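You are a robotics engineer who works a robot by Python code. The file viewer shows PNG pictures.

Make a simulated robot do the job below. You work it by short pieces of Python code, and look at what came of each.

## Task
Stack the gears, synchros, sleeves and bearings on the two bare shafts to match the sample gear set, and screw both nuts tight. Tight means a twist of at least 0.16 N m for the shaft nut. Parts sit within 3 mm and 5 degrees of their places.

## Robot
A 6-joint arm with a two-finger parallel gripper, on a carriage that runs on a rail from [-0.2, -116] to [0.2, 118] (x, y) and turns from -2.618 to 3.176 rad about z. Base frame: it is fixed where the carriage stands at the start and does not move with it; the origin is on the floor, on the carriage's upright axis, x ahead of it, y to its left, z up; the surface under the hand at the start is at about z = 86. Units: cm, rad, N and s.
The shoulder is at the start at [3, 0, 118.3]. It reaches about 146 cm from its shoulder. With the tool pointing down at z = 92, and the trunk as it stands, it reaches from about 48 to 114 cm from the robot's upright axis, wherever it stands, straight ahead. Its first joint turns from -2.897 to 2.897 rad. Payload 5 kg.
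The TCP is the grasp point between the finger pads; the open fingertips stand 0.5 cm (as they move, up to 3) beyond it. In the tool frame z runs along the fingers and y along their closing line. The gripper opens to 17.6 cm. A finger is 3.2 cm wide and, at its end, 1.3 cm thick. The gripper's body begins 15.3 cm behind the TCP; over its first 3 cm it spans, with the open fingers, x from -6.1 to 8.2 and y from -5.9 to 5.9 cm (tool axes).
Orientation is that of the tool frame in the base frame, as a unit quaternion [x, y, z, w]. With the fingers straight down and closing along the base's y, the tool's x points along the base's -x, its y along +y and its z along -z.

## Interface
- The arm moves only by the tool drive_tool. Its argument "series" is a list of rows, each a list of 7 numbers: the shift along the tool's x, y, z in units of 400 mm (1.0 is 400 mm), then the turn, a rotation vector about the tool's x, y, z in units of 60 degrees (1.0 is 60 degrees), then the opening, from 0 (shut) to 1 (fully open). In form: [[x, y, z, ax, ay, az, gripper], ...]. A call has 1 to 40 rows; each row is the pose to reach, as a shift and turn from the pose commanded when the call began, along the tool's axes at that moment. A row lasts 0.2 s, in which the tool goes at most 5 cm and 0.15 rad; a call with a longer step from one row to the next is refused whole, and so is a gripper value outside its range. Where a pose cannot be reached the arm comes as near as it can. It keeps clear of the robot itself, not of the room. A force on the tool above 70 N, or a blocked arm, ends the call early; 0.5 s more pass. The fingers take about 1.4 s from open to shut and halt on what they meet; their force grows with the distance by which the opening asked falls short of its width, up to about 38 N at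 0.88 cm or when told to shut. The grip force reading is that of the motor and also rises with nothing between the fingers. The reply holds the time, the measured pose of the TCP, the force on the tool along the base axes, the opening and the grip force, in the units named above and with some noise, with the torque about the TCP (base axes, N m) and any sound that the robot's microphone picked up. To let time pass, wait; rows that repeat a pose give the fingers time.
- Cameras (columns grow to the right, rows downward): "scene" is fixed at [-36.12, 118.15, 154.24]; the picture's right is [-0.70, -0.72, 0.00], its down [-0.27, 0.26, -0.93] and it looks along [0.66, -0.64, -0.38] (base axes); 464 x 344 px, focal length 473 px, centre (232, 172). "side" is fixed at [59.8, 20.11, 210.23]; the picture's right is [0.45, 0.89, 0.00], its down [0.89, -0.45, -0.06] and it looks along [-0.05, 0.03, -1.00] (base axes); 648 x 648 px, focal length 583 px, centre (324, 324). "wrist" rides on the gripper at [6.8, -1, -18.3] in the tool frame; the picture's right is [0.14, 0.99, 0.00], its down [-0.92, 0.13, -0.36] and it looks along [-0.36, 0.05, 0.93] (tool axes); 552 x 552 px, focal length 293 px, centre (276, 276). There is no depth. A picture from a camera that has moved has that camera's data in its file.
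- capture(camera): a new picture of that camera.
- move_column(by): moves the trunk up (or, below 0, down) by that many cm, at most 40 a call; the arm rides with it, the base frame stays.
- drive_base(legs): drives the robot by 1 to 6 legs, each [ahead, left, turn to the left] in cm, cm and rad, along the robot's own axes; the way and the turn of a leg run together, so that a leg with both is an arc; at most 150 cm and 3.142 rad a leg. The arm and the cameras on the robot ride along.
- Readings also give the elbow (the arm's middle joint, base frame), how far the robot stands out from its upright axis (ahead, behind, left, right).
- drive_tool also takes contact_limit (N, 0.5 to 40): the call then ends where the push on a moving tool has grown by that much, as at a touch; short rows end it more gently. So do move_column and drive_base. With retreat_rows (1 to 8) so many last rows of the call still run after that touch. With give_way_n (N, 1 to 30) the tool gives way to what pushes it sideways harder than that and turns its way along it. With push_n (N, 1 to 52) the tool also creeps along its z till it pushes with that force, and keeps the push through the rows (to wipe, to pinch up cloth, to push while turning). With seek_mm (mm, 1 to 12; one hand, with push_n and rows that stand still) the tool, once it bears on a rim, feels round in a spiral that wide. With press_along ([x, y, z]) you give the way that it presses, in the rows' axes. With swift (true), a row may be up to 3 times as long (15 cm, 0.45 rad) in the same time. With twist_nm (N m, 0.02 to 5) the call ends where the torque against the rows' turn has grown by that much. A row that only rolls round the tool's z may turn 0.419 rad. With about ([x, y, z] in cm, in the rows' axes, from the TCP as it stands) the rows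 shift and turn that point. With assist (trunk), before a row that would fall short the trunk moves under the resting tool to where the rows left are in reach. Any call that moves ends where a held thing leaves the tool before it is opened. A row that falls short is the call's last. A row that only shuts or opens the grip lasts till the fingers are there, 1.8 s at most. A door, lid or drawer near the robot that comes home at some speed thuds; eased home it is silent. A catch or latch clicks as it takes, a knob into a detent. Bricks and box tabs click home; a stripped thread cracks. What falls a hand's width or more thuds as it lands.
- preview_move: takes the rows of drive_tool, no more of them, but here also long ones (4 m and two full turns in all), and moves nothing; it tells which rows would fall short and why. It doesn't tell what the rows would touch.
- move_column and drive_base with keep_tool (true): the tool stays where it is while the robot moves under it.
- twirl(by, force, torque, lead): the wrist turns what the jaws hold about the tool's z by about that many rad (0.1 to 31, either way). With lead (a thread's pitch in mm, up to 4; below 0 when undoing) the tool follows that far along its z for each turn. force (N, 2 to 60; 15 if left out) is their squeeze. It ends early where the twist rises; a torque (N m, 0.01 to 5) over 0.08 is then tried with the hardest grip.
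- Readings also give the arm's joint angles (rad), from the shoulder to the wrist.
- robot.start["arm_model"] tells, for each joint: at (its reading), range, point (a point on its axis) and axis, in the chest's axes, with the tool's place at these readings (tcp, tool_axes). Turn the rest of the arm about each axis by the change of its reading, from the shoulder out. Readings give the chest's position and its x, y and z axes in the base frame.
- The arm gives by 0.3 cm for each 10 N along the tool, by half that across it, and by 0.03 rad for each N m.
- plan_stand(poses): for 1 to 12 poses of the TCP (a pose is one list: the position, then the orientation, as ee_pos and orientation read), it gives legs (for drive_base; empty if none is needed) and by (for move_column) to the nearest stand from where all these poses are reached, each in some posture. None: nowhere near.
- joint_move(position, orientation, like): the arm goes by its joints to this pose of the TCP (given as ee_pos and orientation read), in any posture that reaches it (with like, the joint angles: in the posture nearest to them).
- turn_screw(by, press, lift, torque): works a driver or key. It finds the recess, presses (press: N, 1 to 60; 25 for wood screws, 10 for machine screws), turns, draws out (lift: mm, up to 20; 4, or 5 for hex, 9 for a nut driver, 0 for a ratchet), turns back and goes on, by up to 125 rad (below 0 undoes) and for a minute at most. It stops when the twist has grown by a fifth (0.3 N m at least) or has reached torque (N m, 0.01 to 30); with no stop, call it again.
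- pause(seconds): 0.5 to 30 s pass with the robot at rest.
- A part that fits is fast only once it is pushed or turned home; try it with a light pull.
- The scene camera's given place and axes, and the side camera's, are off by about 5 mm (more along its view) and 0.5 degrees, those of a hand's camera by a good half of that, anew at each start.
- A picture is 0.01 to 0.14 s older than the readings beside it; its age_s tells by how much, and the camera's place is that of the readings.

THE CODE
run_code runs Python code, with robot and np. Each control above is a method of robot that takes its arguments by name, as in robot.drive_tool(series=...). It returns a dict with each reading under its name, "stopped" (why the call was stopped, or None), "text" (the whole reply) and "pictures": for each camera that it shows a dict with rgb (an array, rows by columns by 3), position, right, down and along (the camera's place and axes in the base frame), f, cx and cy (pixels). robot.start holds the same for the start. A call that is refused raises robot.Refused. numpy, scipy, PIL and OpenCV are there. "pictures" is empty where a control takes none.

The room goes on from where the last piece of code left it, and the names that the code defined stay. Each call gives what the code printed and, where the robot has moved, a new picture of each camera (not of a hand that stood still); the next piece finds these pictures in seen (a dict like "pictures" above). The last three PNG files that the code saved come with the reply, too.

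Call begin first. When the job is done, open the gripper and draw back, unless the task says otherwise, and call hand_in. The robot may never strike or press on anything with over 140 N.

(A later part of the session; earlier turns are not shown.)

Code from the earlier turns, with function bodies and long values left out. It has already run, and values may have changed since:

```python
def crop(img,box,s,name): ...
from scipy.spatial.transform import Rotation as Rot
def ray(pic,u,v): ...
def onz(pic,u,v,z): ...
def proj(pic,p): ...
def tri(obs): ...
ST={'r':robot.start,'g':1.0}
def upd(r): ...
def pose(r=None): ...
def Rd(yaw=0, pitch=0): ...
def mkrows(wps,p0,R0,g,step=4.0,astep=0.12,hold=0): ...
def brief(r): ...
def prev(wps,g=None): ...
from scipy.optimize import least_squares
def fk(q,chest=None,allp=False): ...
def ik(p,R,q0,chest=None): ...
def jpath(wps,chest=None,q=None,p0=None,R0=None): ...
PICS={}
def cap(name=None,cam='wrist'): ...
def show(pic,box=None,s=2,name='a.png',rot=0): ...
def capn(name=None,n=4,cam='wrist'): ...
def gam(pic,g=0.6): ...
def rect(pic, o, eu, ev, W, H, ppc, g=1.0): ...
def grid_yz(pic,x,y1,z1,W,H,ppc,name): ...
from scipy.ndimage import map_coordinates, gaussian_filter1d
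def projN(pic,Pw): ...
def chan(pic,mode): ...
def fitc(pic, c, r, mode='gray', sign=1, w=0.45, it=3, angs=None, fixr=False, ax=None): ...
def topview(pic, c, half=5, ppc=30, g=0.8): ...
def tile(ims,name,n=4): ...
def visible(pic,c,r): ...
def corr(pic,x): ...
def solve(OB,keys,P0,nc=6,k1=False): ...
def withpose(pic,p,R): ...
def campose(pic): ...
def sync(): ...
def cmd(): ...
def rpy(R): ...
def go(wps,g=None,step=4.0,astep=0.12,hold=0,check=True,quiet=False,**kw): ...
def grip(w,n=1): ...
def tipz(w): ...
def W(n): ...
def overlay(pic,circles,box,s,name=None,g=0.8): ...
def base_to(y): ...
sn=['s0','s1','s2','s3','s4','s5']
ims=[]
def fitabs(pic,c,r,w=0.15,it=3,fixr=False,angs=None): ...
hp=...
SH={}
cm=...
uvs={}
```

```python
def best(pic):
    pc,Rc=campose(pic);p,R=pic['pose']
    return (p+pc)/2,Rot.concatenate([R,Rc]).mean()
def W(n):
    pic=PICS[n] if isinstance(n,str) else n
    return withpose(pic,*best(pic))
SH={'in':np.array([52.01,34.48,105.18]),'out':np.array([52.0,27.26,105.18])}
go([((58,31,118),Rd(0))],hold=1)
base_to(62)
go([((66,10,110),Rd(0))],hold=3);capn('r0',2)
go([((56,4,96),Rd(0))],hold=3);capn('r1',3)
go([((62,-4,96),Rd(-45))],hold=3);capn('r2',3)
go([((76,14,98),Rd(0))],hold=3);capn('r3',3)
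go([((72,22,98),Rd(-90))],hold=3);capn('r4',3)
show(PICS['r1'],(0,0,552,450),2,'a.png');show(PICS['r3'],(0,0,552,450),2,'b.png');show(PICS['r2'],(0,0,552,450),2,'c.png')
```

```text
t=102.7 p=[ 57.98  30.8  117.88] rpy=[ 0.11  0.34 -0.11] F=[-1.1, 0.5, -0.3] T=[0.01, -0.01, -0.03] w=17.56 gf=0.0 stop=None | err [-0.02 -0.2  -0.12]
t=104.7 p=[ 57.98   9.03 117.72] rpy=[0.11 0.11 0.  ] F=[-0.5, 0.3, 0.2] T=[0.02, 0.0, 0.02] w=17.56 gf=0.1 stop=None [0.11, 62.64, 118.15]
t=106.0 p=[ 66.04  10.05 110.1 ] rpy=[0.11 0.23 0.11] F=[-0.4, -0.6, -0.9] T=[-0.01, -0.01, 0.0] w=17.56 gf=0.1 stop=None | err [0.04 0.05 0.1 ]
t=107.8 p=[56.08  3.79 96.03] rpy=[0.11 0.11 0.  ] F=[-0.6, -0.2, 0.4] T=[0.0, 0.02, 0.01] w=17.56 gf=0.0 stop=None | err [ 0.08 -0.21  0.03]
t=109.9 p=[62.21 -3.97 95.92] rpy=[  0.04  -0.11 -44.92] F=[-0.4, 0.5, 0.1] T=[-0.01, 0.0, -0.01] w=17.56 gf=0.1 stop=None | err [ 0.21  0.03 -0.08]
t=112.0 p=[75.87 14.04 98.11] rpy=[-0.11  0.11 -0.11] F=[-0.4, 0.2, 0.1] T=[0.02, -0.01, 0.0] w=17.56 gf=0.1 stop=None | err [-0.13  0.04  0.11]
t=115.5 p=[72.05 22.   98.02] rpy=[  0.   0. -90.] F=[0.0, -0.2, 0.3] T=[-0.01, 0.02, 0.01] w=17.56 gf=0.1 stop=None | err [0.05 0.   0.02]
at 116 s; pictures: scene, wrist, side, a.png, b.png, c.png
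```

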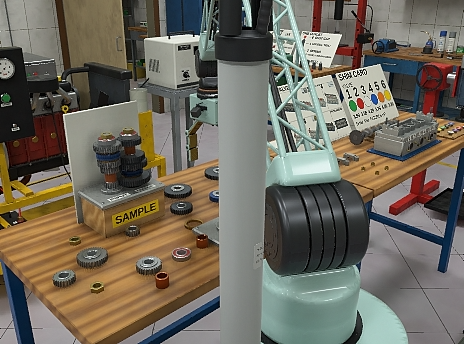

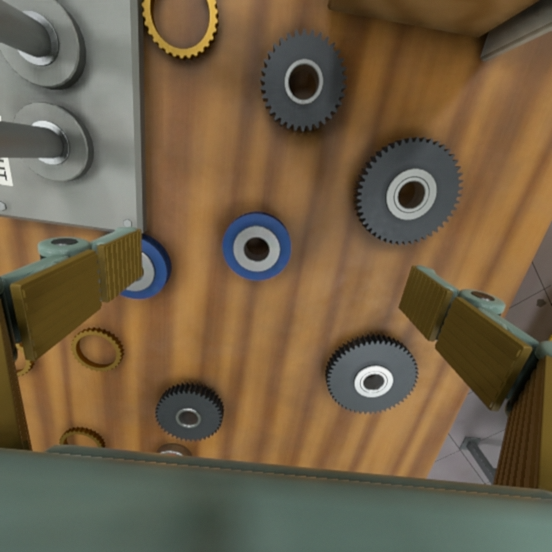

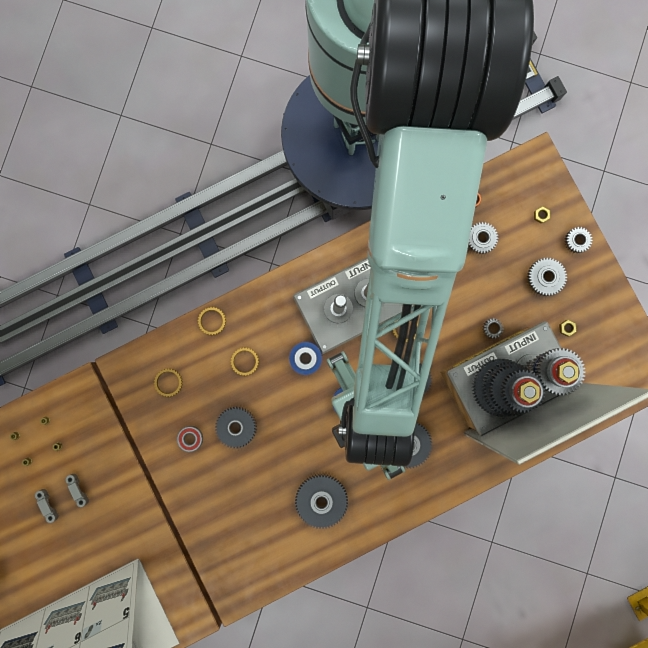

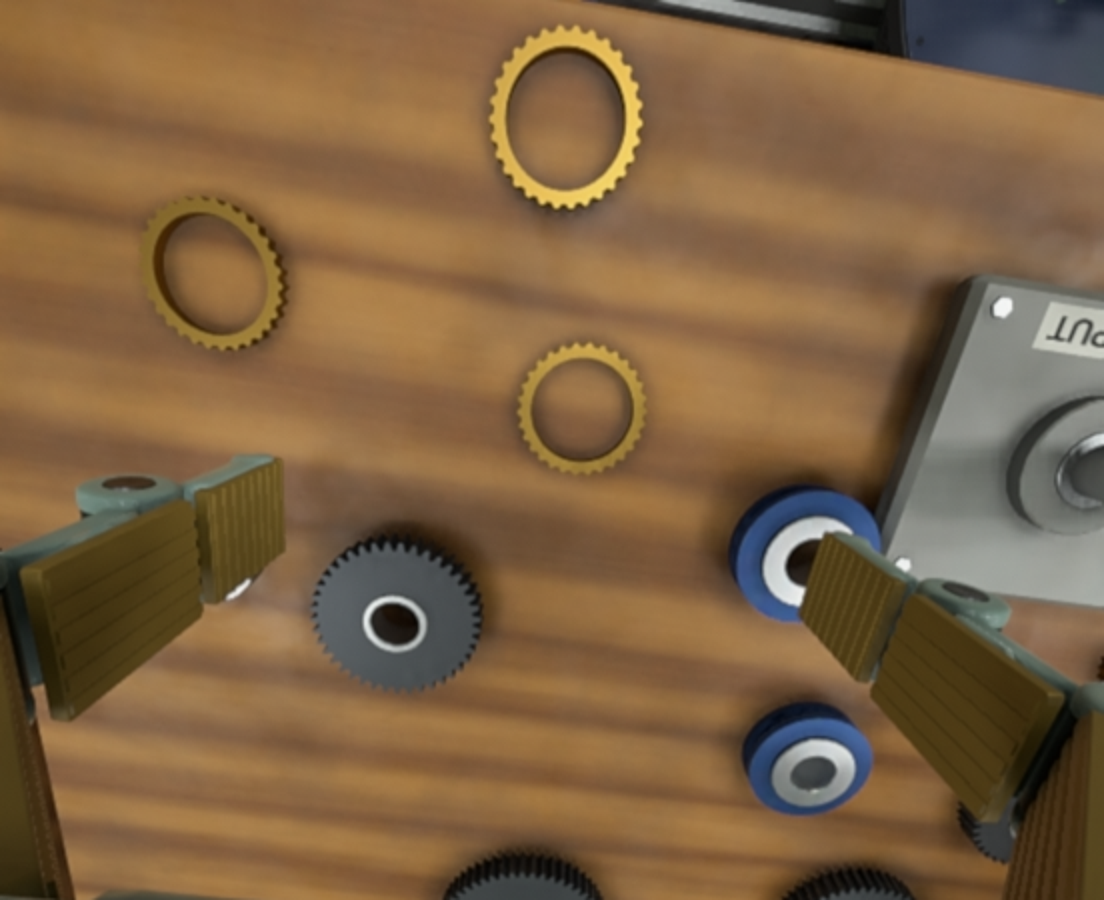

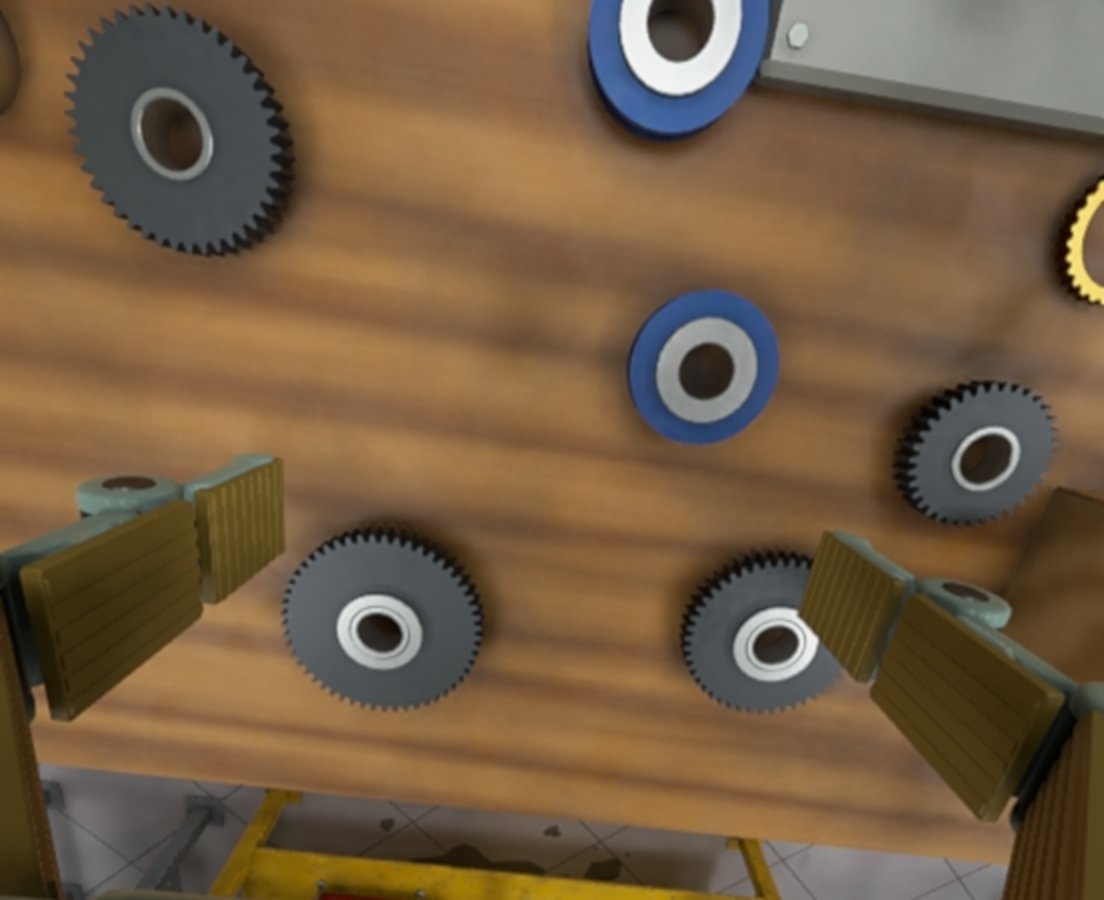

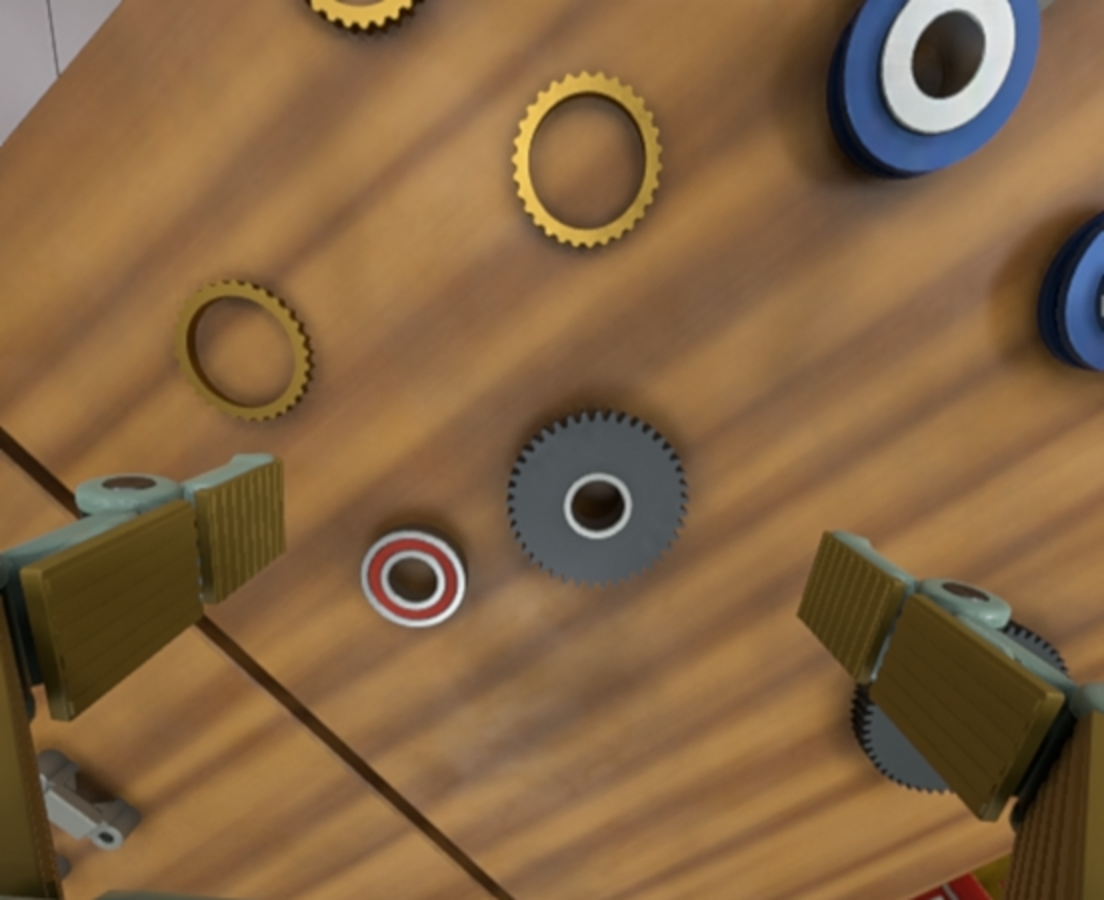

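```python
allv=['c2','c3']+['d%d'%i for i in range(8)]+sn+['t12','t9','t4']+['r%d'%i for i in range(5)]
def occl(pic,c,r):
    u,v=proj(pic,c);q=np.array(c)-pic['position'];d=q@pic['along']
    if d<5: return True
    m=r*pic['f']/d*1.25
    if not(m<u<552-m and m<v<440-m): return True
    if v+m>225 and u-m<145: return True
    if v+m>255 and u+m>397: return True
    return False
def locate(c,r,md,sg,views=None,w=0.5,verbose=False,maxd=42):
    c=np.array(c,float)
    for it in range(2):
        obs=[];rs=[]
        for n in (views or allv):
            pic=W(n)
            if occl(pic,c,r) or np.linalg.norm(c-pic['position'])>maxd: continue
            f=fitc(pic,c,r,md,sg,w=w if it==0 else 0.3,it=4)
            if f is None or f[2]>0.03 or f[3]<0.85 or abs(f[1]-r)>0.2: continue
            obs.append((pic,*proj(pic,f[0])));rs.append(f[1])
        if len(obs)<2: return ('few',len(obs),onz(*obs[0],c[2]) if obs else None)
        X=tri(obs);d=np.array([np.linalg.norm(onz(*o,X[2])-X) for o in obs])
        if (d>0.25).any() and (d<=0.25).sum()>=2: obs=[o for o,e in zip(obs,d) if e<=0.25];X=tri(obs)
        c=X
    return X.round(2),round(np.median(rs),2),len(obs),d.max().round(2)
spec={'D1':((86.3,5.7,88),1.25,'gray',1),'D2':((84.1,27.3,88),1.25,'gray',1),'D3':((64.6,-3.3,87.8),1.25,'gray',1),'D4':((72.7,34.6,87.8),1.25,'gray',1),
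'hubA':((58.2,16.3,88.4),1.25,'gray',1),'hubB':((70.6,20.2,88.4),1.25,'gray',1),'hubAboss':((58.2,16.3,88.4),2.3,'r',-1),'hubBboss':((70.6,20.2,88.4),2.3,'r',-1),
'hubBblue':((70.6,20.2,88),3.45,'blue',-1),
'ringA':((42.1,2.0,86.6),2.35,'g',1),'ringB':((53,4.4,86.6),2.35,'g',1),'ringC':((49.8,-12,86.6),2.35,'g',1),'ringD':((62.2,38,86.6),2.35,'g',1),
'brgA':((62.2,-13,87.3),2.15,'red',-1),'brgB':((51.1,51.75,87.3),2.15,'red',-1),'slvA':((51.5,44.2,88.6),1.25,'r',1),'slvB':((44.27,63.1,88.6),1.25,'r',1),
'L1':((70.4,54.4,87.8),1.25,'gray',1),'L2':((62.2,79.44,87.8),1.25,'gray',1),'L3':((52.39,61.33,88),1.25,'gray',1),'L4':((66.06,69.69,88),1.25,'gray',1),
'nutA':((53.8,75.33,86.9),1.0,'g',1),'nutB':((77.72,68.6,86.9),1.0,'g',1)}
LOC={}
for k,v in spec.items():
    LOC[k]=locate(*v);print(k,LOC[k])
```

```text
D1 (array([86.18,  5.76, 87.69]), np.float64(1.24), 2, np.float64(0.01))
D2 ('few', 1, array([83.9374257, 27.5793092, 88.       ]))
D3 (array([64.22, -3.  , 88.18]), np.float64(1.23), 3, np.float64(0.04))
D4 (array([72.53, 35.14, 87.45]), np.float64(1.26), 2, np.float64(0.03))
hubA (array([58.14, 16.37, 88.62]), np.float64(1.24), 2, np.float64(0.01))
hubB (array([70.29, 20.39, 87.94]), np.float64(1.26), 2, np.float64(0.02))
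hubAboss ('few', 1, array([58.12873124, 16.42052251, 88.4       ]))
hubBboss (array([70.29, 20.39, 87.94]), np.float64(2.31), 2, np.float64(0.02))
hubBblue (array([70.29, 20.39, 87.4 ]), np.float64(3.5), 2, np.float64(0.03))
ringA ('few', 1, array([41.97503234,  2.36705425, 86.6       ]))
ringB (array([52.87,  4.73, 86.73]), np.float64(2.34), 2, np.float64(0.01))
ringC (array([ 49.45, -11.66,  86.72]), np.float64(2.36), 2, np.float64(0.01))
ringD ('few', 0, None)
brgA ('few', 1, array([ 62.08675891, -12.68659769,  87.3       ]))
brgB (array([51.14, 51.87, 87.34]), np.float64(2.18), 7, np.float64(0.11))
slvA (array([51.57, 44.25, 88.77]), np.float64(1.25), 6, np.float64(0.17))
slvB (array([44.31, 63.15, 88.66]), np.float64(1.24), 7, np.float64(0.07))
L1 (array([70.46, 54.45, 87.94]), np.float64(1.21), 8, np.float64(0.16))
L2 (array([62.24, 79.51, 87.75]), np.float64(1.24), 6, np.float64(0.09))
L3 (array([52.45, 61.41, 88.23]), np.float64(1.23), 12, np.float64(0.1))
L4 (array([66.13, 69.75, 87.91]), np.float64(1.23), 8, np.float64(0.1))
nutA (array([53.82, 75.38, 86.94]), np.float64(1.02), 7, np.float64(0.09))
nutB (array([77.92, 68.68, 86.75]), np.float64(0.99), 5, np.float64(0.15))
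at 116 s; pictures: none, as the robot has not moved
```

```python
TZ=85.85
PARTS={ # xy, height, outer dia
'D1':((86.18,5.76),2.2,11.2),'D2':((83.94,27.58),2.2,9.8),'D3':((64.22,-3.0),2.0,8.6),'D4':((72.5,35.1),2.0,7.2),
'L1':((70.46,54.45),2.0,4.0),'L2':((62.24,79.5),2.0,5.4),'L3':((52.43,61.38),2.2,6.6),'L4':((66.1,69.72),2.2,8.0),
'hubA':((58.13,16.4),2.6,7.0),'hubB':((70.25,20.35),2.6,7.0),'ringA':((41.98,2.37),0.8,6.0),'ringB':((52.87,4.73),0.8,6.0),'ringC':((49.45,-11.66),0.8,6.0),'ringD':((62.2,38.1),0.8,6.0),
'slvA':((51.57,44.25),2.9,3.2),'slvB':((44.3,63.14),2.9,3.2),'brgA':((62.09,-12.69),1.5,5.2),'brgB':((51.13,51.82),1.5,5.2),'nutA':((53.82,75.38),1.1,3.0),'nutB':((77.85,68.65),1.1,3.0)}
def look(name=None,n=2):
    pic=capn(name,n);return W(pic)
def toolxy(pic,c):
    p,R=best(pic);return R.inv().apply(np.array(c)-p)
sync()
go([((78,14,100),Rd(-90)),((86.18,5.76,94),Rd(-90))],g=14/17.6,hold=3)
def meas():
    pic=look('tmp');f=fitc(pic,(86.18,5.76,TZ+2.2),1.25);p,R=best(pic)
    print('cmd',cmd()[0].round(2),'best',p.round(2),'rpy',rpy(R).round(2),'part',f[0].round(2),round(f[1],2),'rel',(f[0]-p).round(3),'uv',proj(pic,f[0]).round(2))
meas()
for d in ((0.1,0,0),(0.1,0,0),(-0.1,0,0),(-0.1,0,0),(0,0.1,0),(0,0.1,0),(0,-0.1,0),(0,-0.1,0)):
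    go([(cmd()[0]+d,None)],hold=2,quiet=True,check=False);meas()
```

```text
t=117.7 p=[86.07  5.67 93.97] rpy=[  0.   0. -90.] F=[-0.4, -0.1, 0.2] T=[-0.01, 0.0, -0.04] w=13.99 gf=0.0 stop=None | err [-0.11 -0.09 -0.03]
cmd [86.18  5.76 94.  ] best [86.11  5.62 93.83] rpy [  0.01  -0.03 -90.04] part [85.94  5.97 88.05] 1.26 rel [-0.163  0.345 -5.782] uv [275.17 244.41]
cmd [86.28  5.76 94.  ] best [86.17  5.53 93.79] rpy [  0.02  -0.03 -90.02] part [85.96  5.98 88.05] 1.25 rel [-0.209  0.448 -5.736] uv [274.39 243.2 ]
cmd [86.38  5.76 94.  ] best [86.3   5.66 93.78] rpy [  0.01  -0.   -90.01] part [85.96  6.03 88.05] 1.25 rel [-0.344  0.368 -5.733] uv [273.47 243.99]
cmd [86.28  5.76 94.  ] best [86.31  5.63 93.98] rpy [  0.01  -0.03 -90.03] part [85.98  5.98 88.05] 1.26 rel [-0.333  0.35  -5.931] uv [273.5  243.71]
cmd [86.18  5.76 94.  ] best [86.11  5.72 93.84] rpy [  0.01   0.02 -90.02] part [85.98  6.05 88.05] 1.25 rel [-0.131  0.325 -5.794] uv [275.79 244.49]
cmd [86.18  5.86 94.  ] best [86.24  5.74 93.88] rpy [ -0.    -0.03 -90.02] part [85.97  5.99 88.05] 1.25 rel [-0.269  0.251 -5.831] uv [274.23 245.31]
cmd [86.18  5.96 94.  ] best [86.15  5.84 93.9 ] rpy [  0.01  -0.03 -90.02] part [85.96  6.   88.05] 1.25 rel [-0.188  0.154 -5.851] uv [274.97 246.34]
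cmd [86.18  5.86 94.  ] best [86.15  5.69 93.98] rpy [  0.02  -0.02 -90.03] part [86.06  5.94 88.05] 1.25 rel [-0.082  0.244 -5.933] uv [275.94 245.24]
cmd [86.18  5.76 94.  ] best [86.25  5.71 94.05] rpy [  0.    -0.01 -90.04] part [86.07  6.03 88.05] 1.25 rel [-0.175  0.327 -5.996] uv [275.18 244.33]
at 124 s; pictures: scene, wrist, side
```

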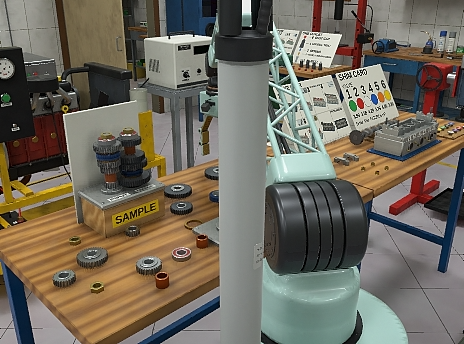

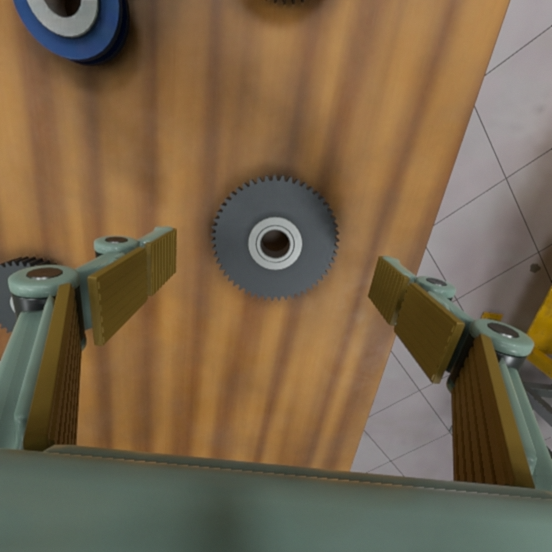

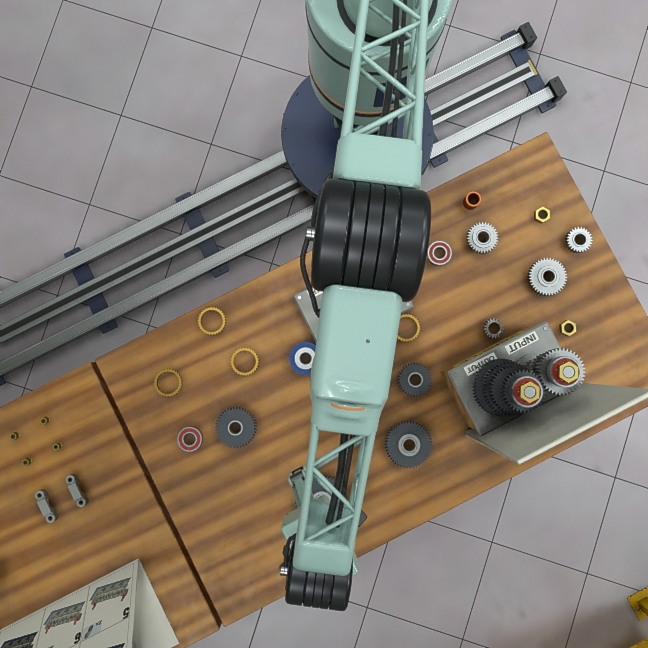

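```python
HELD={}
def findpart(pic,k,c=None,ztop=None):
    xy,h,D=PARTS[k]
    c=np.array([*(xy if c is None else c[:2]),TZ+h if ztop is None else ztop])
    if k.startswith('ring'): f=fitc(pic,c,2.35,'g',1,w=0.5,it=4)
    elif k.startswith('brg'): f=fitc(pic,c,2.17,'red',-1,w=0.4,it=4)
    elif k.startswith('slv'): f=fitc(pic,c,1.25,'r',1,w=0.35,it=4)
    elif k.startswith('nut'): f=fitc(pic,c,1.0,'g',1,w=0.4,it=4)
    else: f=fitc(pic,c,1.25,'gray',1,w=0.45,it=4)
    return f
def approach(k,yaw,margin=2.0,zb=TZ,up=4.0,via=None):
    xy,h,D=PARTS[k];w=D+margin
    z=tipz(D)-TZ+zb+h+up-1
    go((via or [])+[((*xy,z),Rd(yaw))],g=w/17.6,hold=3,quiet=True)
    pic=look('ap');f=findpart(pic,k,ztop=zb+h);p,R=best(pic)
    print(k,'seen',f[0].round(2),'r',round(f[1],2),'res',round(f[2],3),round(f[3],2),'tool',p.round(2),'cmd',cmd()[0].round(2))
    assert f[2]<0.04 and f[3]>0.7
    PARTS[k]=(tuple(f[0][:2]),h,D)
    # refresh belief of the commanded pose gently
    ST['cmd']=(cmd()[0]+0.5*(p-cmd()[0]),cmd()[1])
    return pic
def descend_grip(k,yaw,tip=0.3,zb=TZ,squeeze=0.9):
    xy,h,D=PARTS[k];z=tipz(D)-TZ+zb+tip
    r=go([((*xy,z),Rd(yaw))],step=0.5,hold=2,contact_limit=4,check=False)
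    assert not r['stopped']
    pic=look('pre');f=findpart(pic,k,ztop=zb+h);p,R=best(pic);print('before grip: part-tool',(f[0]-p).round(2),'tool z err',round(p[2]-z,2))
    r=grip(D-squeeze,3)
    pic=look('held');p,R=best(pic);f=findpart(pic,k,ztop=zb+h)
    HELD.update(k=k,t=R.inv().apply(f[0]-p),w=r['gripper_width']);print('held at (tool)',HELD['t'].round(2),round(f[1],2),round(f[2],3))
def heldnow(pic):
    p,R=best(pic);c=p+R.apply(HELD['t']);f=findpart(pic,HELD['k'],c,c[2])
    return f[0],R.inv().apply(f[0]-p),f
approach('D1',-90)
descend_grip('D1',-90)
go([(cmd()[0]+(0,0,3),None)],step=0.7,hold=3);print(ST['r'].get('mean force'))
pic=look('lift');print(heldnow(pic));show(pic,(130,130,430,430),3,'a.png')
```

```text
D1 seen [86.01  6.11 88.05] r 1.25 res 0.01 1.0 tool [86.18  5.82 93.49] cmd [86.18  5.76 93.6 ]
t=127.0 p=[85.95  6.09 88.8 ] rpy=[  0.   0. -90.] F=[-0.5, 0.4, -0.2] T=[0.02, 0.0, -0.01] w=13.18 gf=0.1 stop=None | err [-0.06 -0.02  0.1 ]
before grip: part-tool [-0.01 -0.02 -0.61] tool z err -0.04
t=128.2 p=[85.97  6.09 88.83] rpy=[  0.   0. -90.] F=[1.8, -0.8, -0.6] T=[0.01, 0.05, -0.01] w=10.33 gf=3.3 stop=None
held at (tool) [-0.01 -0.05  0.64] 1.26 0.011
t=129.9 p=[85.95  6.08 91.83] rpy=[  0.   0. -90.] F=[0.8, -0.7, 0.3] T=[0.01, 0.01, 0.0] w=10.27 gf=0.0 stop=None | err [-0.06 -0.03  0.13]
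[0.1, -0.12, 0.19]
(array([85.8268144 ,  6.00975638, 91.08379744]), array([ 0.02745794, -0.17708455,  0.63915448]), (array([85.8268144 ,  6.00975638, 91.08379744]), np.float64(1.3218691341946194), np.float64(0.050446987042865876), np.float64(0.8888888888888888)))
at 130 s; pictures: scene, wrist, side, a.png
```

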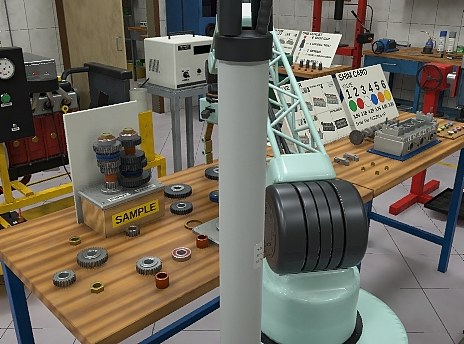

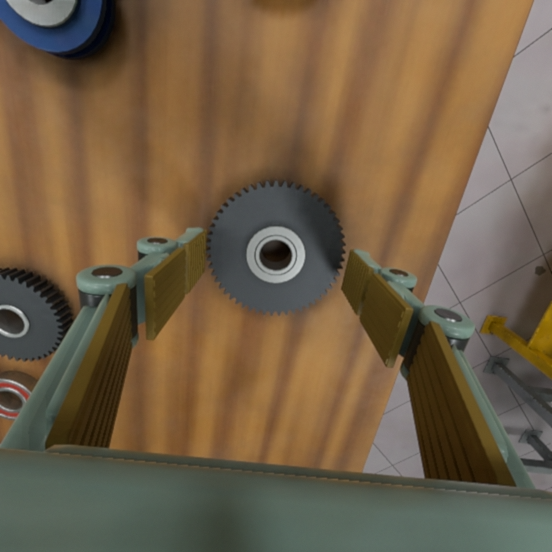

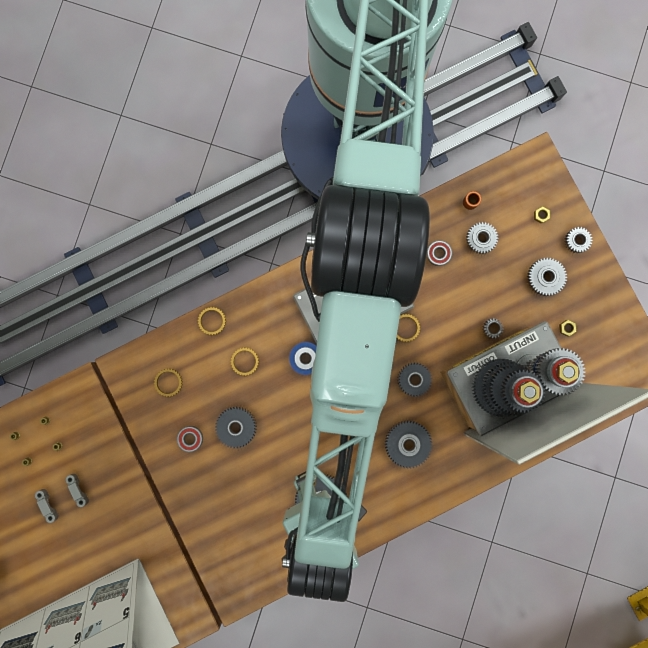

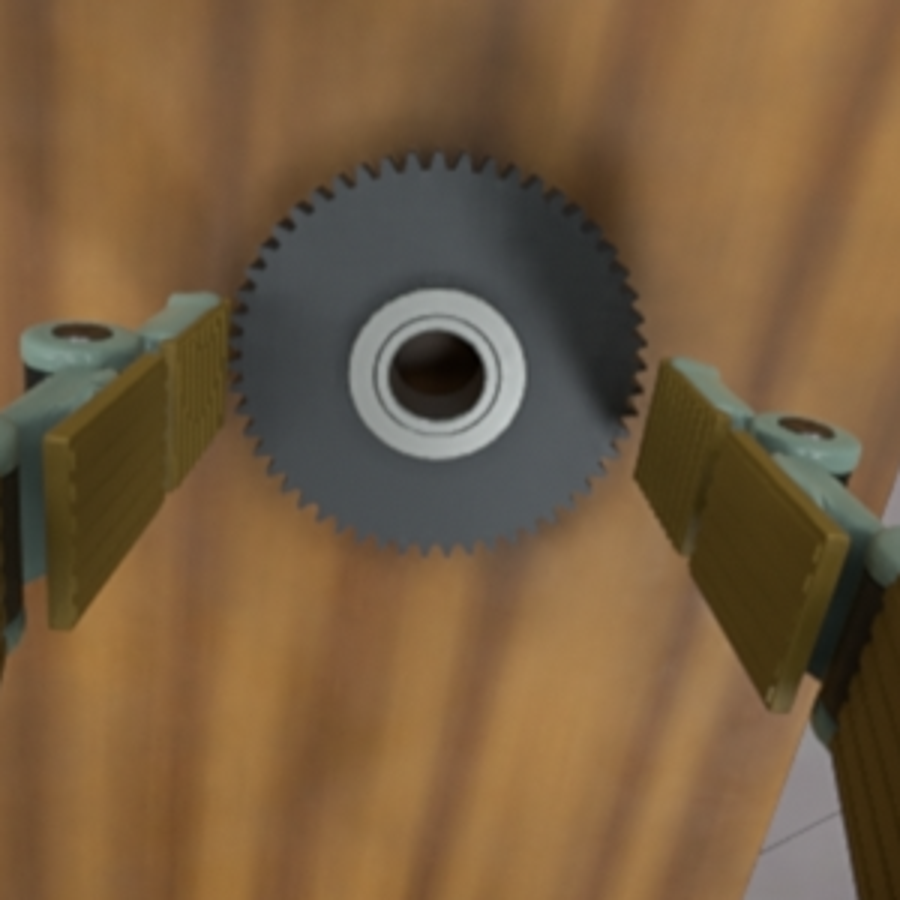

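```python
print(ST['r']['text'])
def descend_grip(k,yaw,tip=0.3,zb=TZ,squeeze=None):
    xy,h,D=PARTS[k];Dc=D-0.85 if k[0] in 'DL' else D
    z=tipz(Dc)-TZ+zb+tip
    r=go([((*xy,z),Rd(yaw))],step=0.5,hold=2,contact_limit=4,check=False)
    assert not r['stopped']
    pic=look('pre');f=findpart(pic,k,ztop=zb+h);p,R=best(pic);print('before grip: part-tool',(f[0]-p).round(2),'tool z err',round(p[2]-z,2))
    r=grip(Dc-(squeeze or 1.5),3)
    pic=look('held');p,R=best(pic);f=findpart(pic,k,ztop=zb+h)
    HELD.update(k=k,t=R.inv().apply(f[0]-p),w=r['gripper_width']);print('held at (tool)',HELD['t'].round(2),round(f[1],2),round(f[2],3))
def lift(dz=3):
    r=go([(cmd()[0]+(0,0,dz),None)],step=0.7,hold=3,check=False);print('mean force',r.get('mean force'))
    pic=look('lift');c,t,f=heldnow(pic);print('now held at',t.round(2),'r',round(f[1],2),'res',round(f[2],3));return pic
grip(12.8)
approach('D1',-90,margin=1.6)
descend_grip('D1',-90)
pic=lift();show(pic,(130,130,430,430),3,'a.png')
```

```text
clock: 129.9
ee_pos: [85.95, 6.08, 91.83]
orientation: [0.707, 0.707, 0.0, 0.0]
wrist_force: [0.8, -0.7, 0.3]
mean force: [0.1, -0.12, 0.19]
torque: [0.01, 0.01, 0.0]
gripper_width: 10.27
grip_force: 0.0
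joint angles: [0.609, 1.044, 0.0, 1.101, 0.0, 0.995, 0.967]
elbow: [51.18, 29.79, 146.82]
joints allow a turn about the tool's z of: [1.92, -3.84]
trunk travel left (down, up): [-14.8, 20.2]
robot x, y, heading: [0.13, 62.77, 0.012]
stands out: [93.5, 24.7, 78.4, 201.8]
chest position: [0.06, 62.67, 118.15]
chest axes: [[1.0, 0.0083, 0.0], [-0.0083, 1.0, 0.0], [0.0, 0.0, 1.0]]
t=130.7 p=[85.94  6.08 91.84] rpy=[  0.   0. -90.] F=[0.4, -0.5, -0.3] T=[-0.02, 0.03, 0.02] w=12.75 gf=0.0 stop=None
D1 seen [85.87  6.02 88.05] r 1.25 res 0.01 1.0 tool [85.88  6.03 93.65] cmd [86.01  6.11 93.6 ]
t=134.3 p=[85.78  6.06 88.8 ] rpy=[  0.   0. -90.] F=[-0.2, 0.0, 0.3] T=[0.0, 0.02, -0.01] w=12.75 gf=0.0 stop=None | err [-0.09  0.04 -0.01]
before grip: part-tool [ 0.04  0.01 -0.65] tool z err -0.11
t=135.5 p=[85.79  6.06 88.81] rpy=[  0.   0. -90.] F=[-0.1, 0.5, 1.6] T=[-0.08, 0.03, 0.04] w=10.31 gf=37.9 stop=None
held at (tool) [0.02 0.02 0.66] 1.26 0.01
t=137.9 p=[85.76  6.04 92.09] rpy=[  0.   0. -90.] F=[0.1, 0.1, -10.7] T=[0.0, -0.05, -0.03] w=10.31 gf=37.2 stop=None | err [-0.11  0.02  0.28]
mean force [-0.07, -0.19, -10.18]
now held at [0.04 0.02 0.66] r 1.26 res 0.011
at 138 s; pictures: scene, wrist, side, a.png
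```

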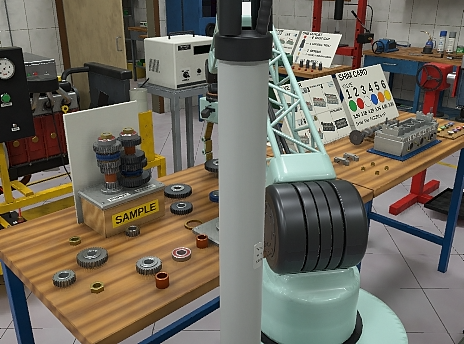

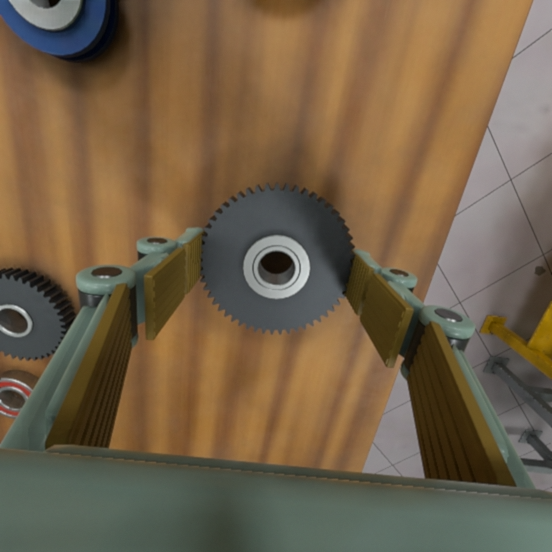

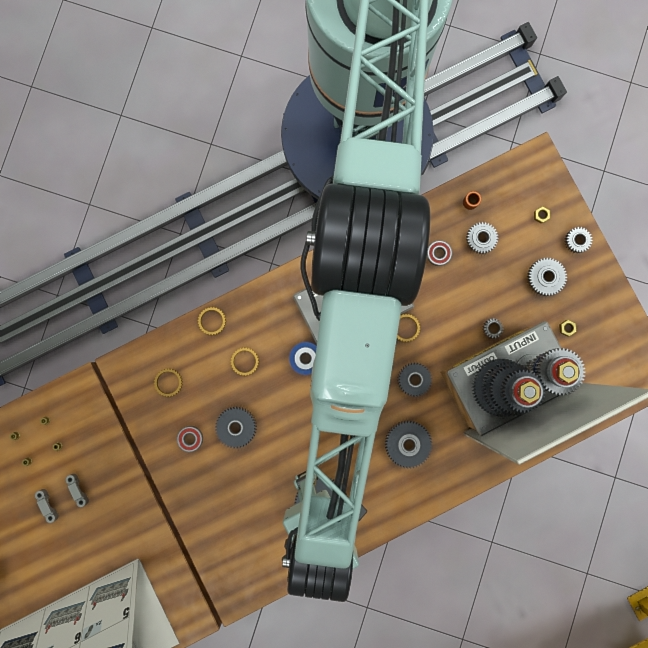

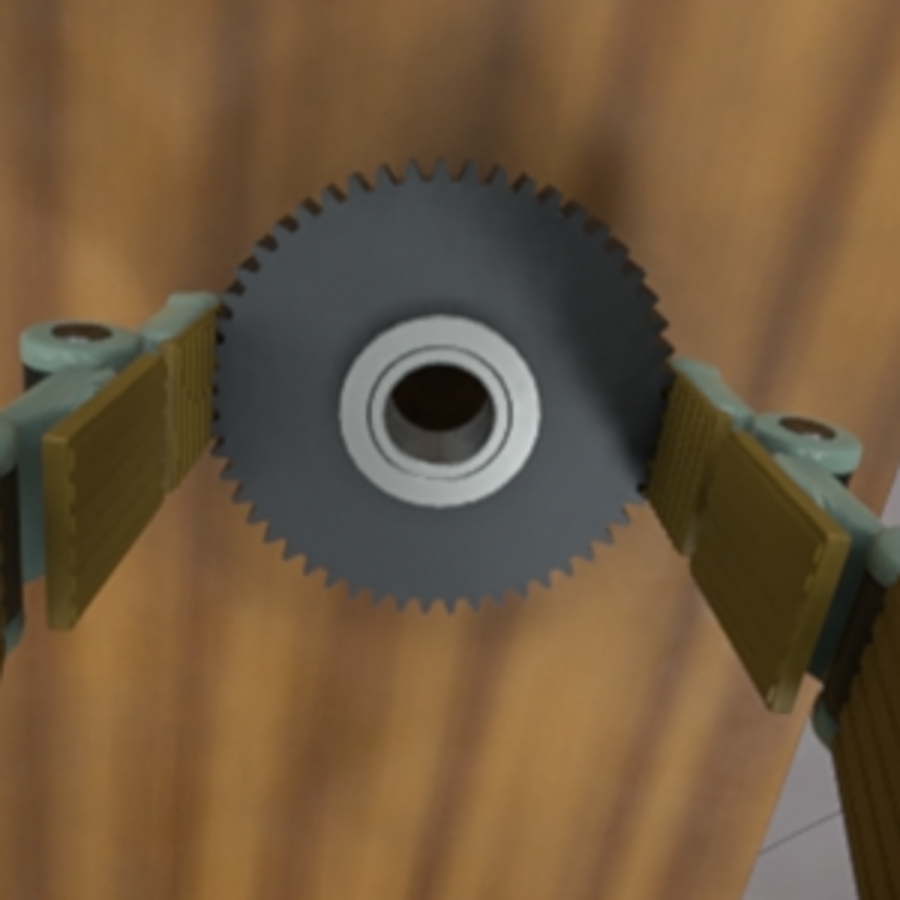

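```python
def hbot(): return HELD['t'][2]+PARTS[HELD['k']][1]
def carry(sh,yaw,gap=0.8,zt=112):
    p=cmd()[0];R=Rd(yaw);off=R.apply(HELD['t']);tgt=SH[sh][:2]-off[:2]
    go([((p[0],p[1],zt),None),((*tgt,zt),R)],step=3,astep=0.1,quiet=True)
    go([((*tgt,SH[sh][2]+hbot()+gap),R)],step=1,hold=3,check=False,quiet=True)
def measure(sh,showit=False):
    pic=look('al');p,R=best(pic);c,t,f=heldnow(pic)
    ot='in' if sh=='out' else 'out'
    g=fitabs(pic,SH[ot],0.92,w=0.22,fixr=True);g=fitabs(pic,g[0],0.92,w=0.12)
    dv=g[0]-SH[ot];e=(SH[sh]+dv-c)[:2]
    print('held',t.round(2),'r',round(f[1],2),'| ref shift',dv[:2].round(2),'r',round(g[1],2),round(g[2],3),'| err vis',e.round(2),'err read',(SH[sh]-c)[:2].round(2),'| z',p[2].round(2),'rpy',rpy(R).round(2))
    if showit: overlay(pic,[(c,f[1]),(g[0],g[1]),(SH[sh],0.92)],(140,100,420,420),3,'a.png')
    return e,pic,g
carry('out',-90)
e,pic,g=measure('out',True)
```

```text
held [0.06 0.04 0.66] r 1.23 | ref shift [0.11 0.07] r 0.97 0.02 | err vis [ 0.08 -0.03] err read [-0.03 -0.1 ] | z 109.0 rpy [ -0.02  -0.04 -89.91]
at 144 s; pictures: scene, wrist, side, a.png
```

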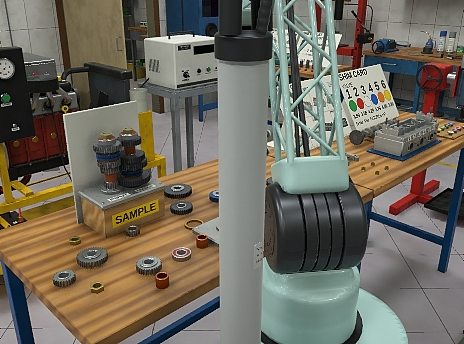

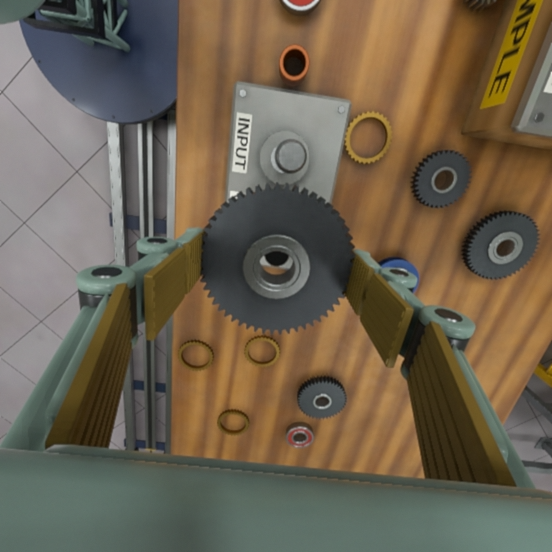

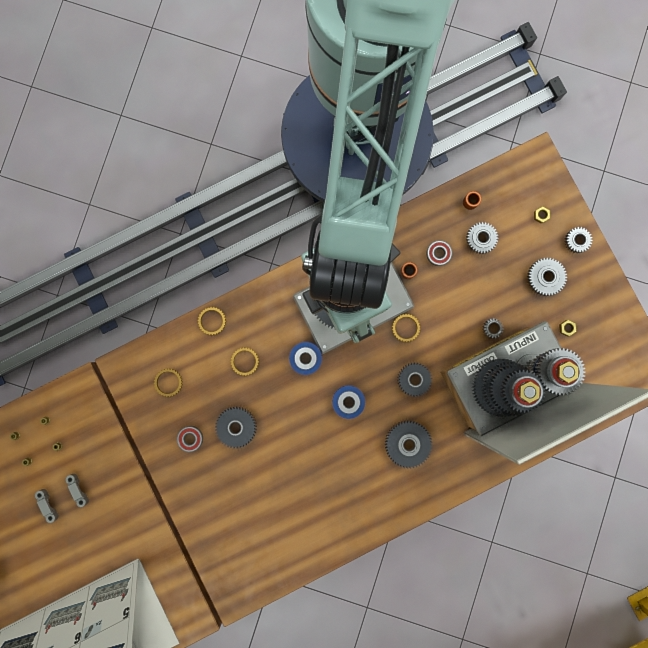

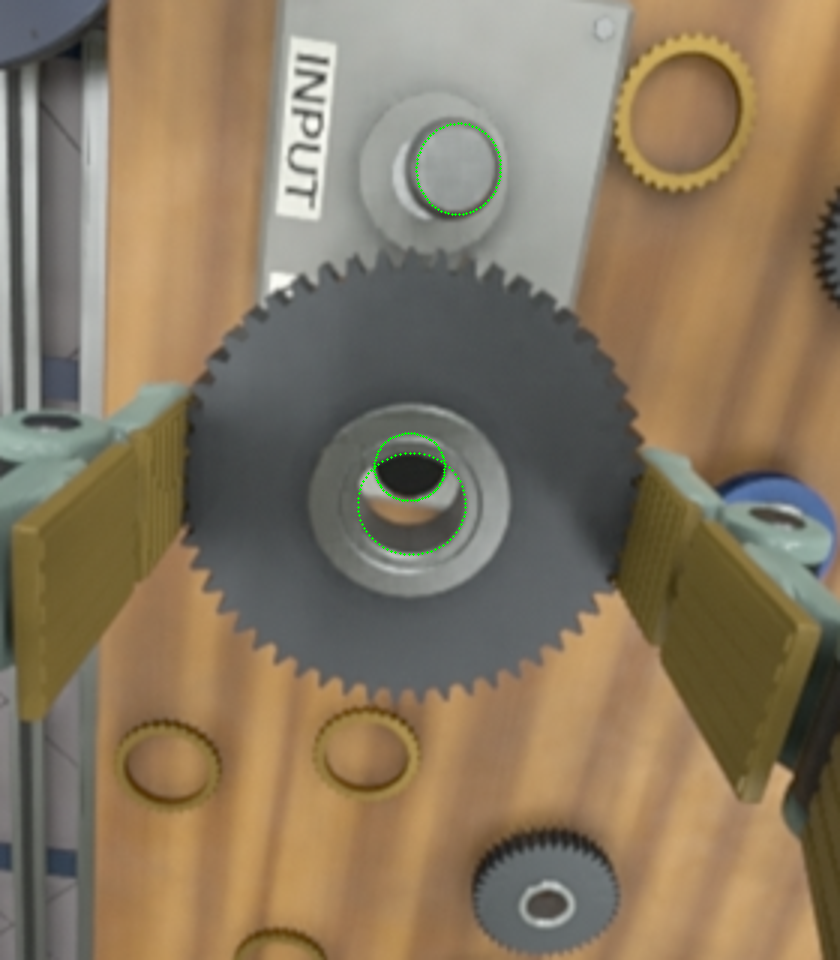

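```python
def down(dz,dxy=(0,0),lim=8,step=0.25,hold=3):
    p0,R0=cmd();tgt=p0+np.array([dxy[0],dxy[1],-dz])
    wps=[(tgt,None)]
    if np.any(dxy): wps=[(p0+np.array([dxy[0],dxy[1],0]),None)]+wps
    r=go(wps,step=max(step,dz/34),hold=hold,contact_limit=lim,check=False,quiet=True)
    if r['stopped']:
        ST['cmd']=(np.array([tgt[0],tgt[1],pose()[0][2]]),R0)
    print(brief(r)[:170],'| meanF',r.get('mean force'),'| bottom z',round(pose()[0][2]-hbot(),2))
    return r
down(2.0,(0.03,-0.05),lim=6,step=0.2)
down(2.0,lim=6,step=0.2)
```

```text
t=147.2 p=[ 51.95  27.3  106.94] rpy=[  0.     0.   -89.84] F=[0.1, -0.1, -11.1] T=[0.01, 0.0, -0.04] w=10.31 gf=38.0 stop=None | meanF [-0.18, 0.08, -10.3] | bottom z 104.08
t=150.0 p=[ 52.07  27.24 104.95] rpy=[  0.     0.16 -89.84] F=[0.5, 1.9, -11.2] T=[-0.05, -0.03, 0.02] w=10.31 gf=37.4 stop=None | meanF [-0.26, 1.72, -10.16] | bottom z 102.09
at 150 s; pictures: scene, wrist, side
```

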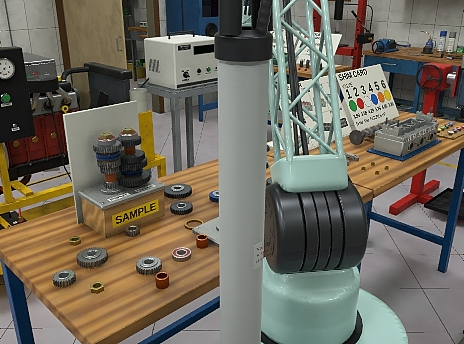

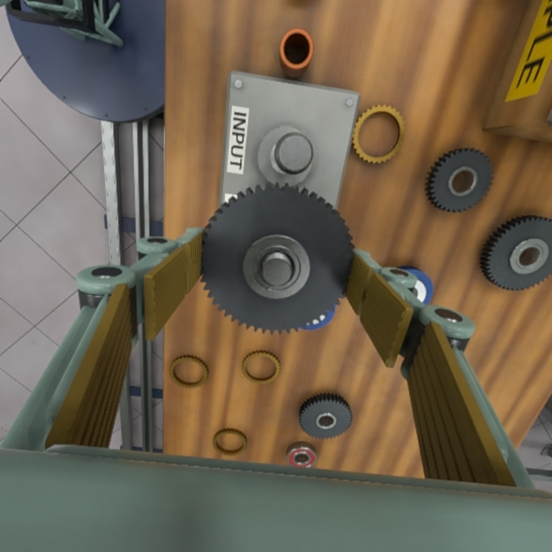

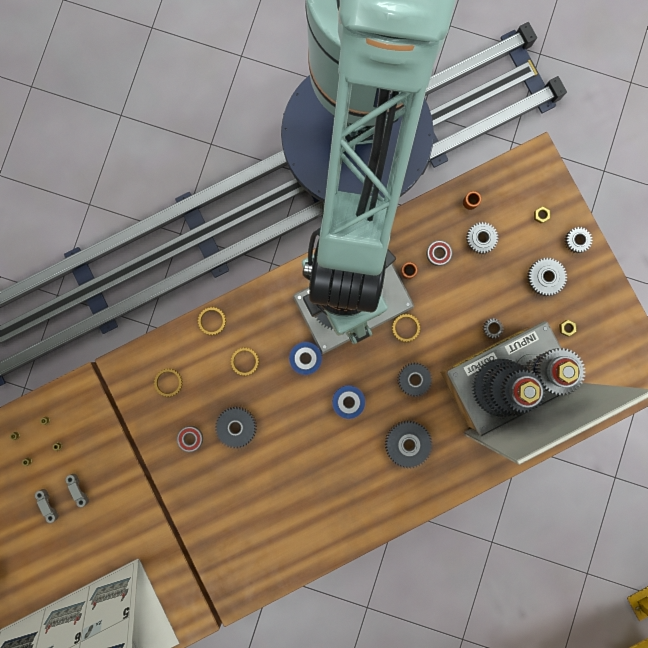

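```python
r=down(6,(0,0.05),lim=8,step=0.5)
if not r['stopped']: r=down(6.5,lim=8,step=0.5)
if not r['stopped']: r=down(2.2,lim=8,step=0.1)
print(r['text'])
```

```text
t=153.4 p=[52.   27.41 98.94] rpy=[  0.08   0.08 -89.84] F=[2.3, -2.5, -10.8] T=[-0.08, -0.06, -0.05] w=10.31 gf=37.5 stop=None | meanF [2.36, -2.06, -10.16] | bottom z 96.08
t=156.8 p=[52.02 27.26 92.45] rpy=[  0.08   0.08 -89.84] F=[0.1, 3.0, -11.1] T=[0.05, 0.0, 0.0] w=10.31 gf=37.4 stop=None | meanF [0.49, 2.0, -10.84] | bottom z 89.59
t=159.4 p=[51.9  27.28 91.89] rpy=[  0.16  -0.   -89.84] F=[0.2, 0.2, -9.0] T=[0.0, -0.02, -0.02] w=10.31 gf=37.1 stop=stopped in row 11: the force on the tool changed by | meanF None | bottom z 89.03
clock: 159.4
ee_pos: [51.9, 27.28, 91.89]
orientation: [0.706, 0.708, 0.001, 0.001]
wrist_force: [0.2, 0.2, -9.0]
torque: [0.0, -0.02, -0.02]
gripper_width: 10.31
grip_force: 37.1
joint angles: [0.635, 0.618, 0.0, 2.204, 0.002, 0.318, 0.939]
elbow: [36.59, 38.64, 168.2]
joints allow a turn about the tool's z of: [2.094, -3.84]
trunk travel left (down, up): [-14.8, 20.2]
robot x, y, heading: [0.13, 62.77, 0.012]
stands out: [59.8, 24.7, 78.4, 201.8]
chest position: [0.07, 62.66, 118.14]
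chest axes: [[1.0, 0.0083, -0.0001], [-0.0083, 1.0, 0.0001], [0.0001, -0.0001, 1.0]]
stopped in row 11: the force on the tool changed by as much as was asked; the commanded pose now lies on the row's line, as far along as the tool got
at 159 s; pictures: scene, wrist, side
```

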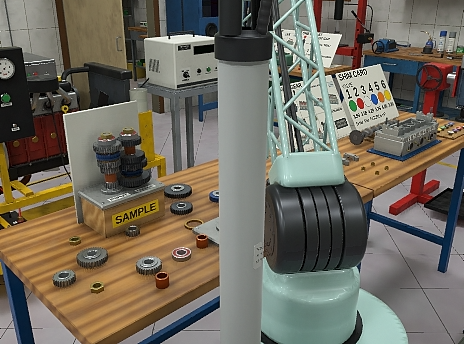

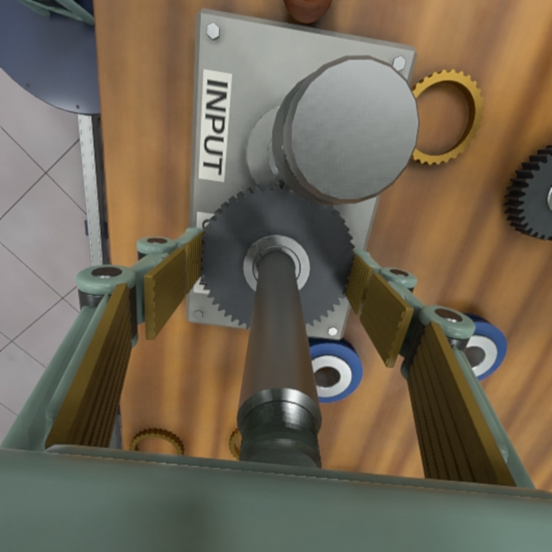

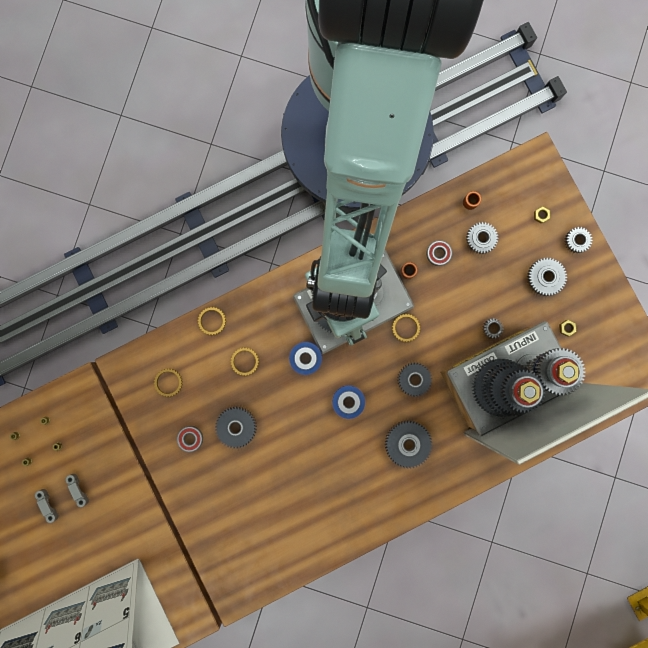

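```python
r=down(0.8,lim=12,step=0.05);print(r['text'][:200])
r=upd(robot.pause(seconds=0.5));print(brief(r),r['mean force'])
pic=look('x');print(best(pic)[0],heldnow(pic)[1]);show(pic,(130,130,430,480),3,'a.png')
```

```text
t=161.7 p=[51.94 27.31 91.89] rpy=[  0.08   0.08 -89.92] F=[0.0, 0.3, -9.0] T=[-0.02, -0.04, 0.0] w=10.31 gf=37.8 stop=stopped in row 9: the force on the tool changed by  | meanF None | bottom z 89.03
clock: 161.7
ee_pos: [51.94, 27.31, 91.89]
orientation: [0.707, 0.708, 0.001, 0.0]
wrist_force: [0.0, 0.3, -9.0]
torque: [-0.02, -0.04, 0.0]
gripper_width: 10.31
grip_force: 37.8
joint angles: [0.634,
t=162.2 p=[51.95 27.3  91.89] rpy=[ -0.08   0.08 -89.92] F=[-0.7, -0.5, -8.8] T=[0.04, -0.03, 0.03] w=10.31 gf=37.8 stop=None [-0.33, -0.07, -8.95]
[51.97645534 27.27140228 91.76385662] [ 0.01237185 -0.21774327  0.65878214]
at 162 s; pictures: scene, wrist, side, a.png
```

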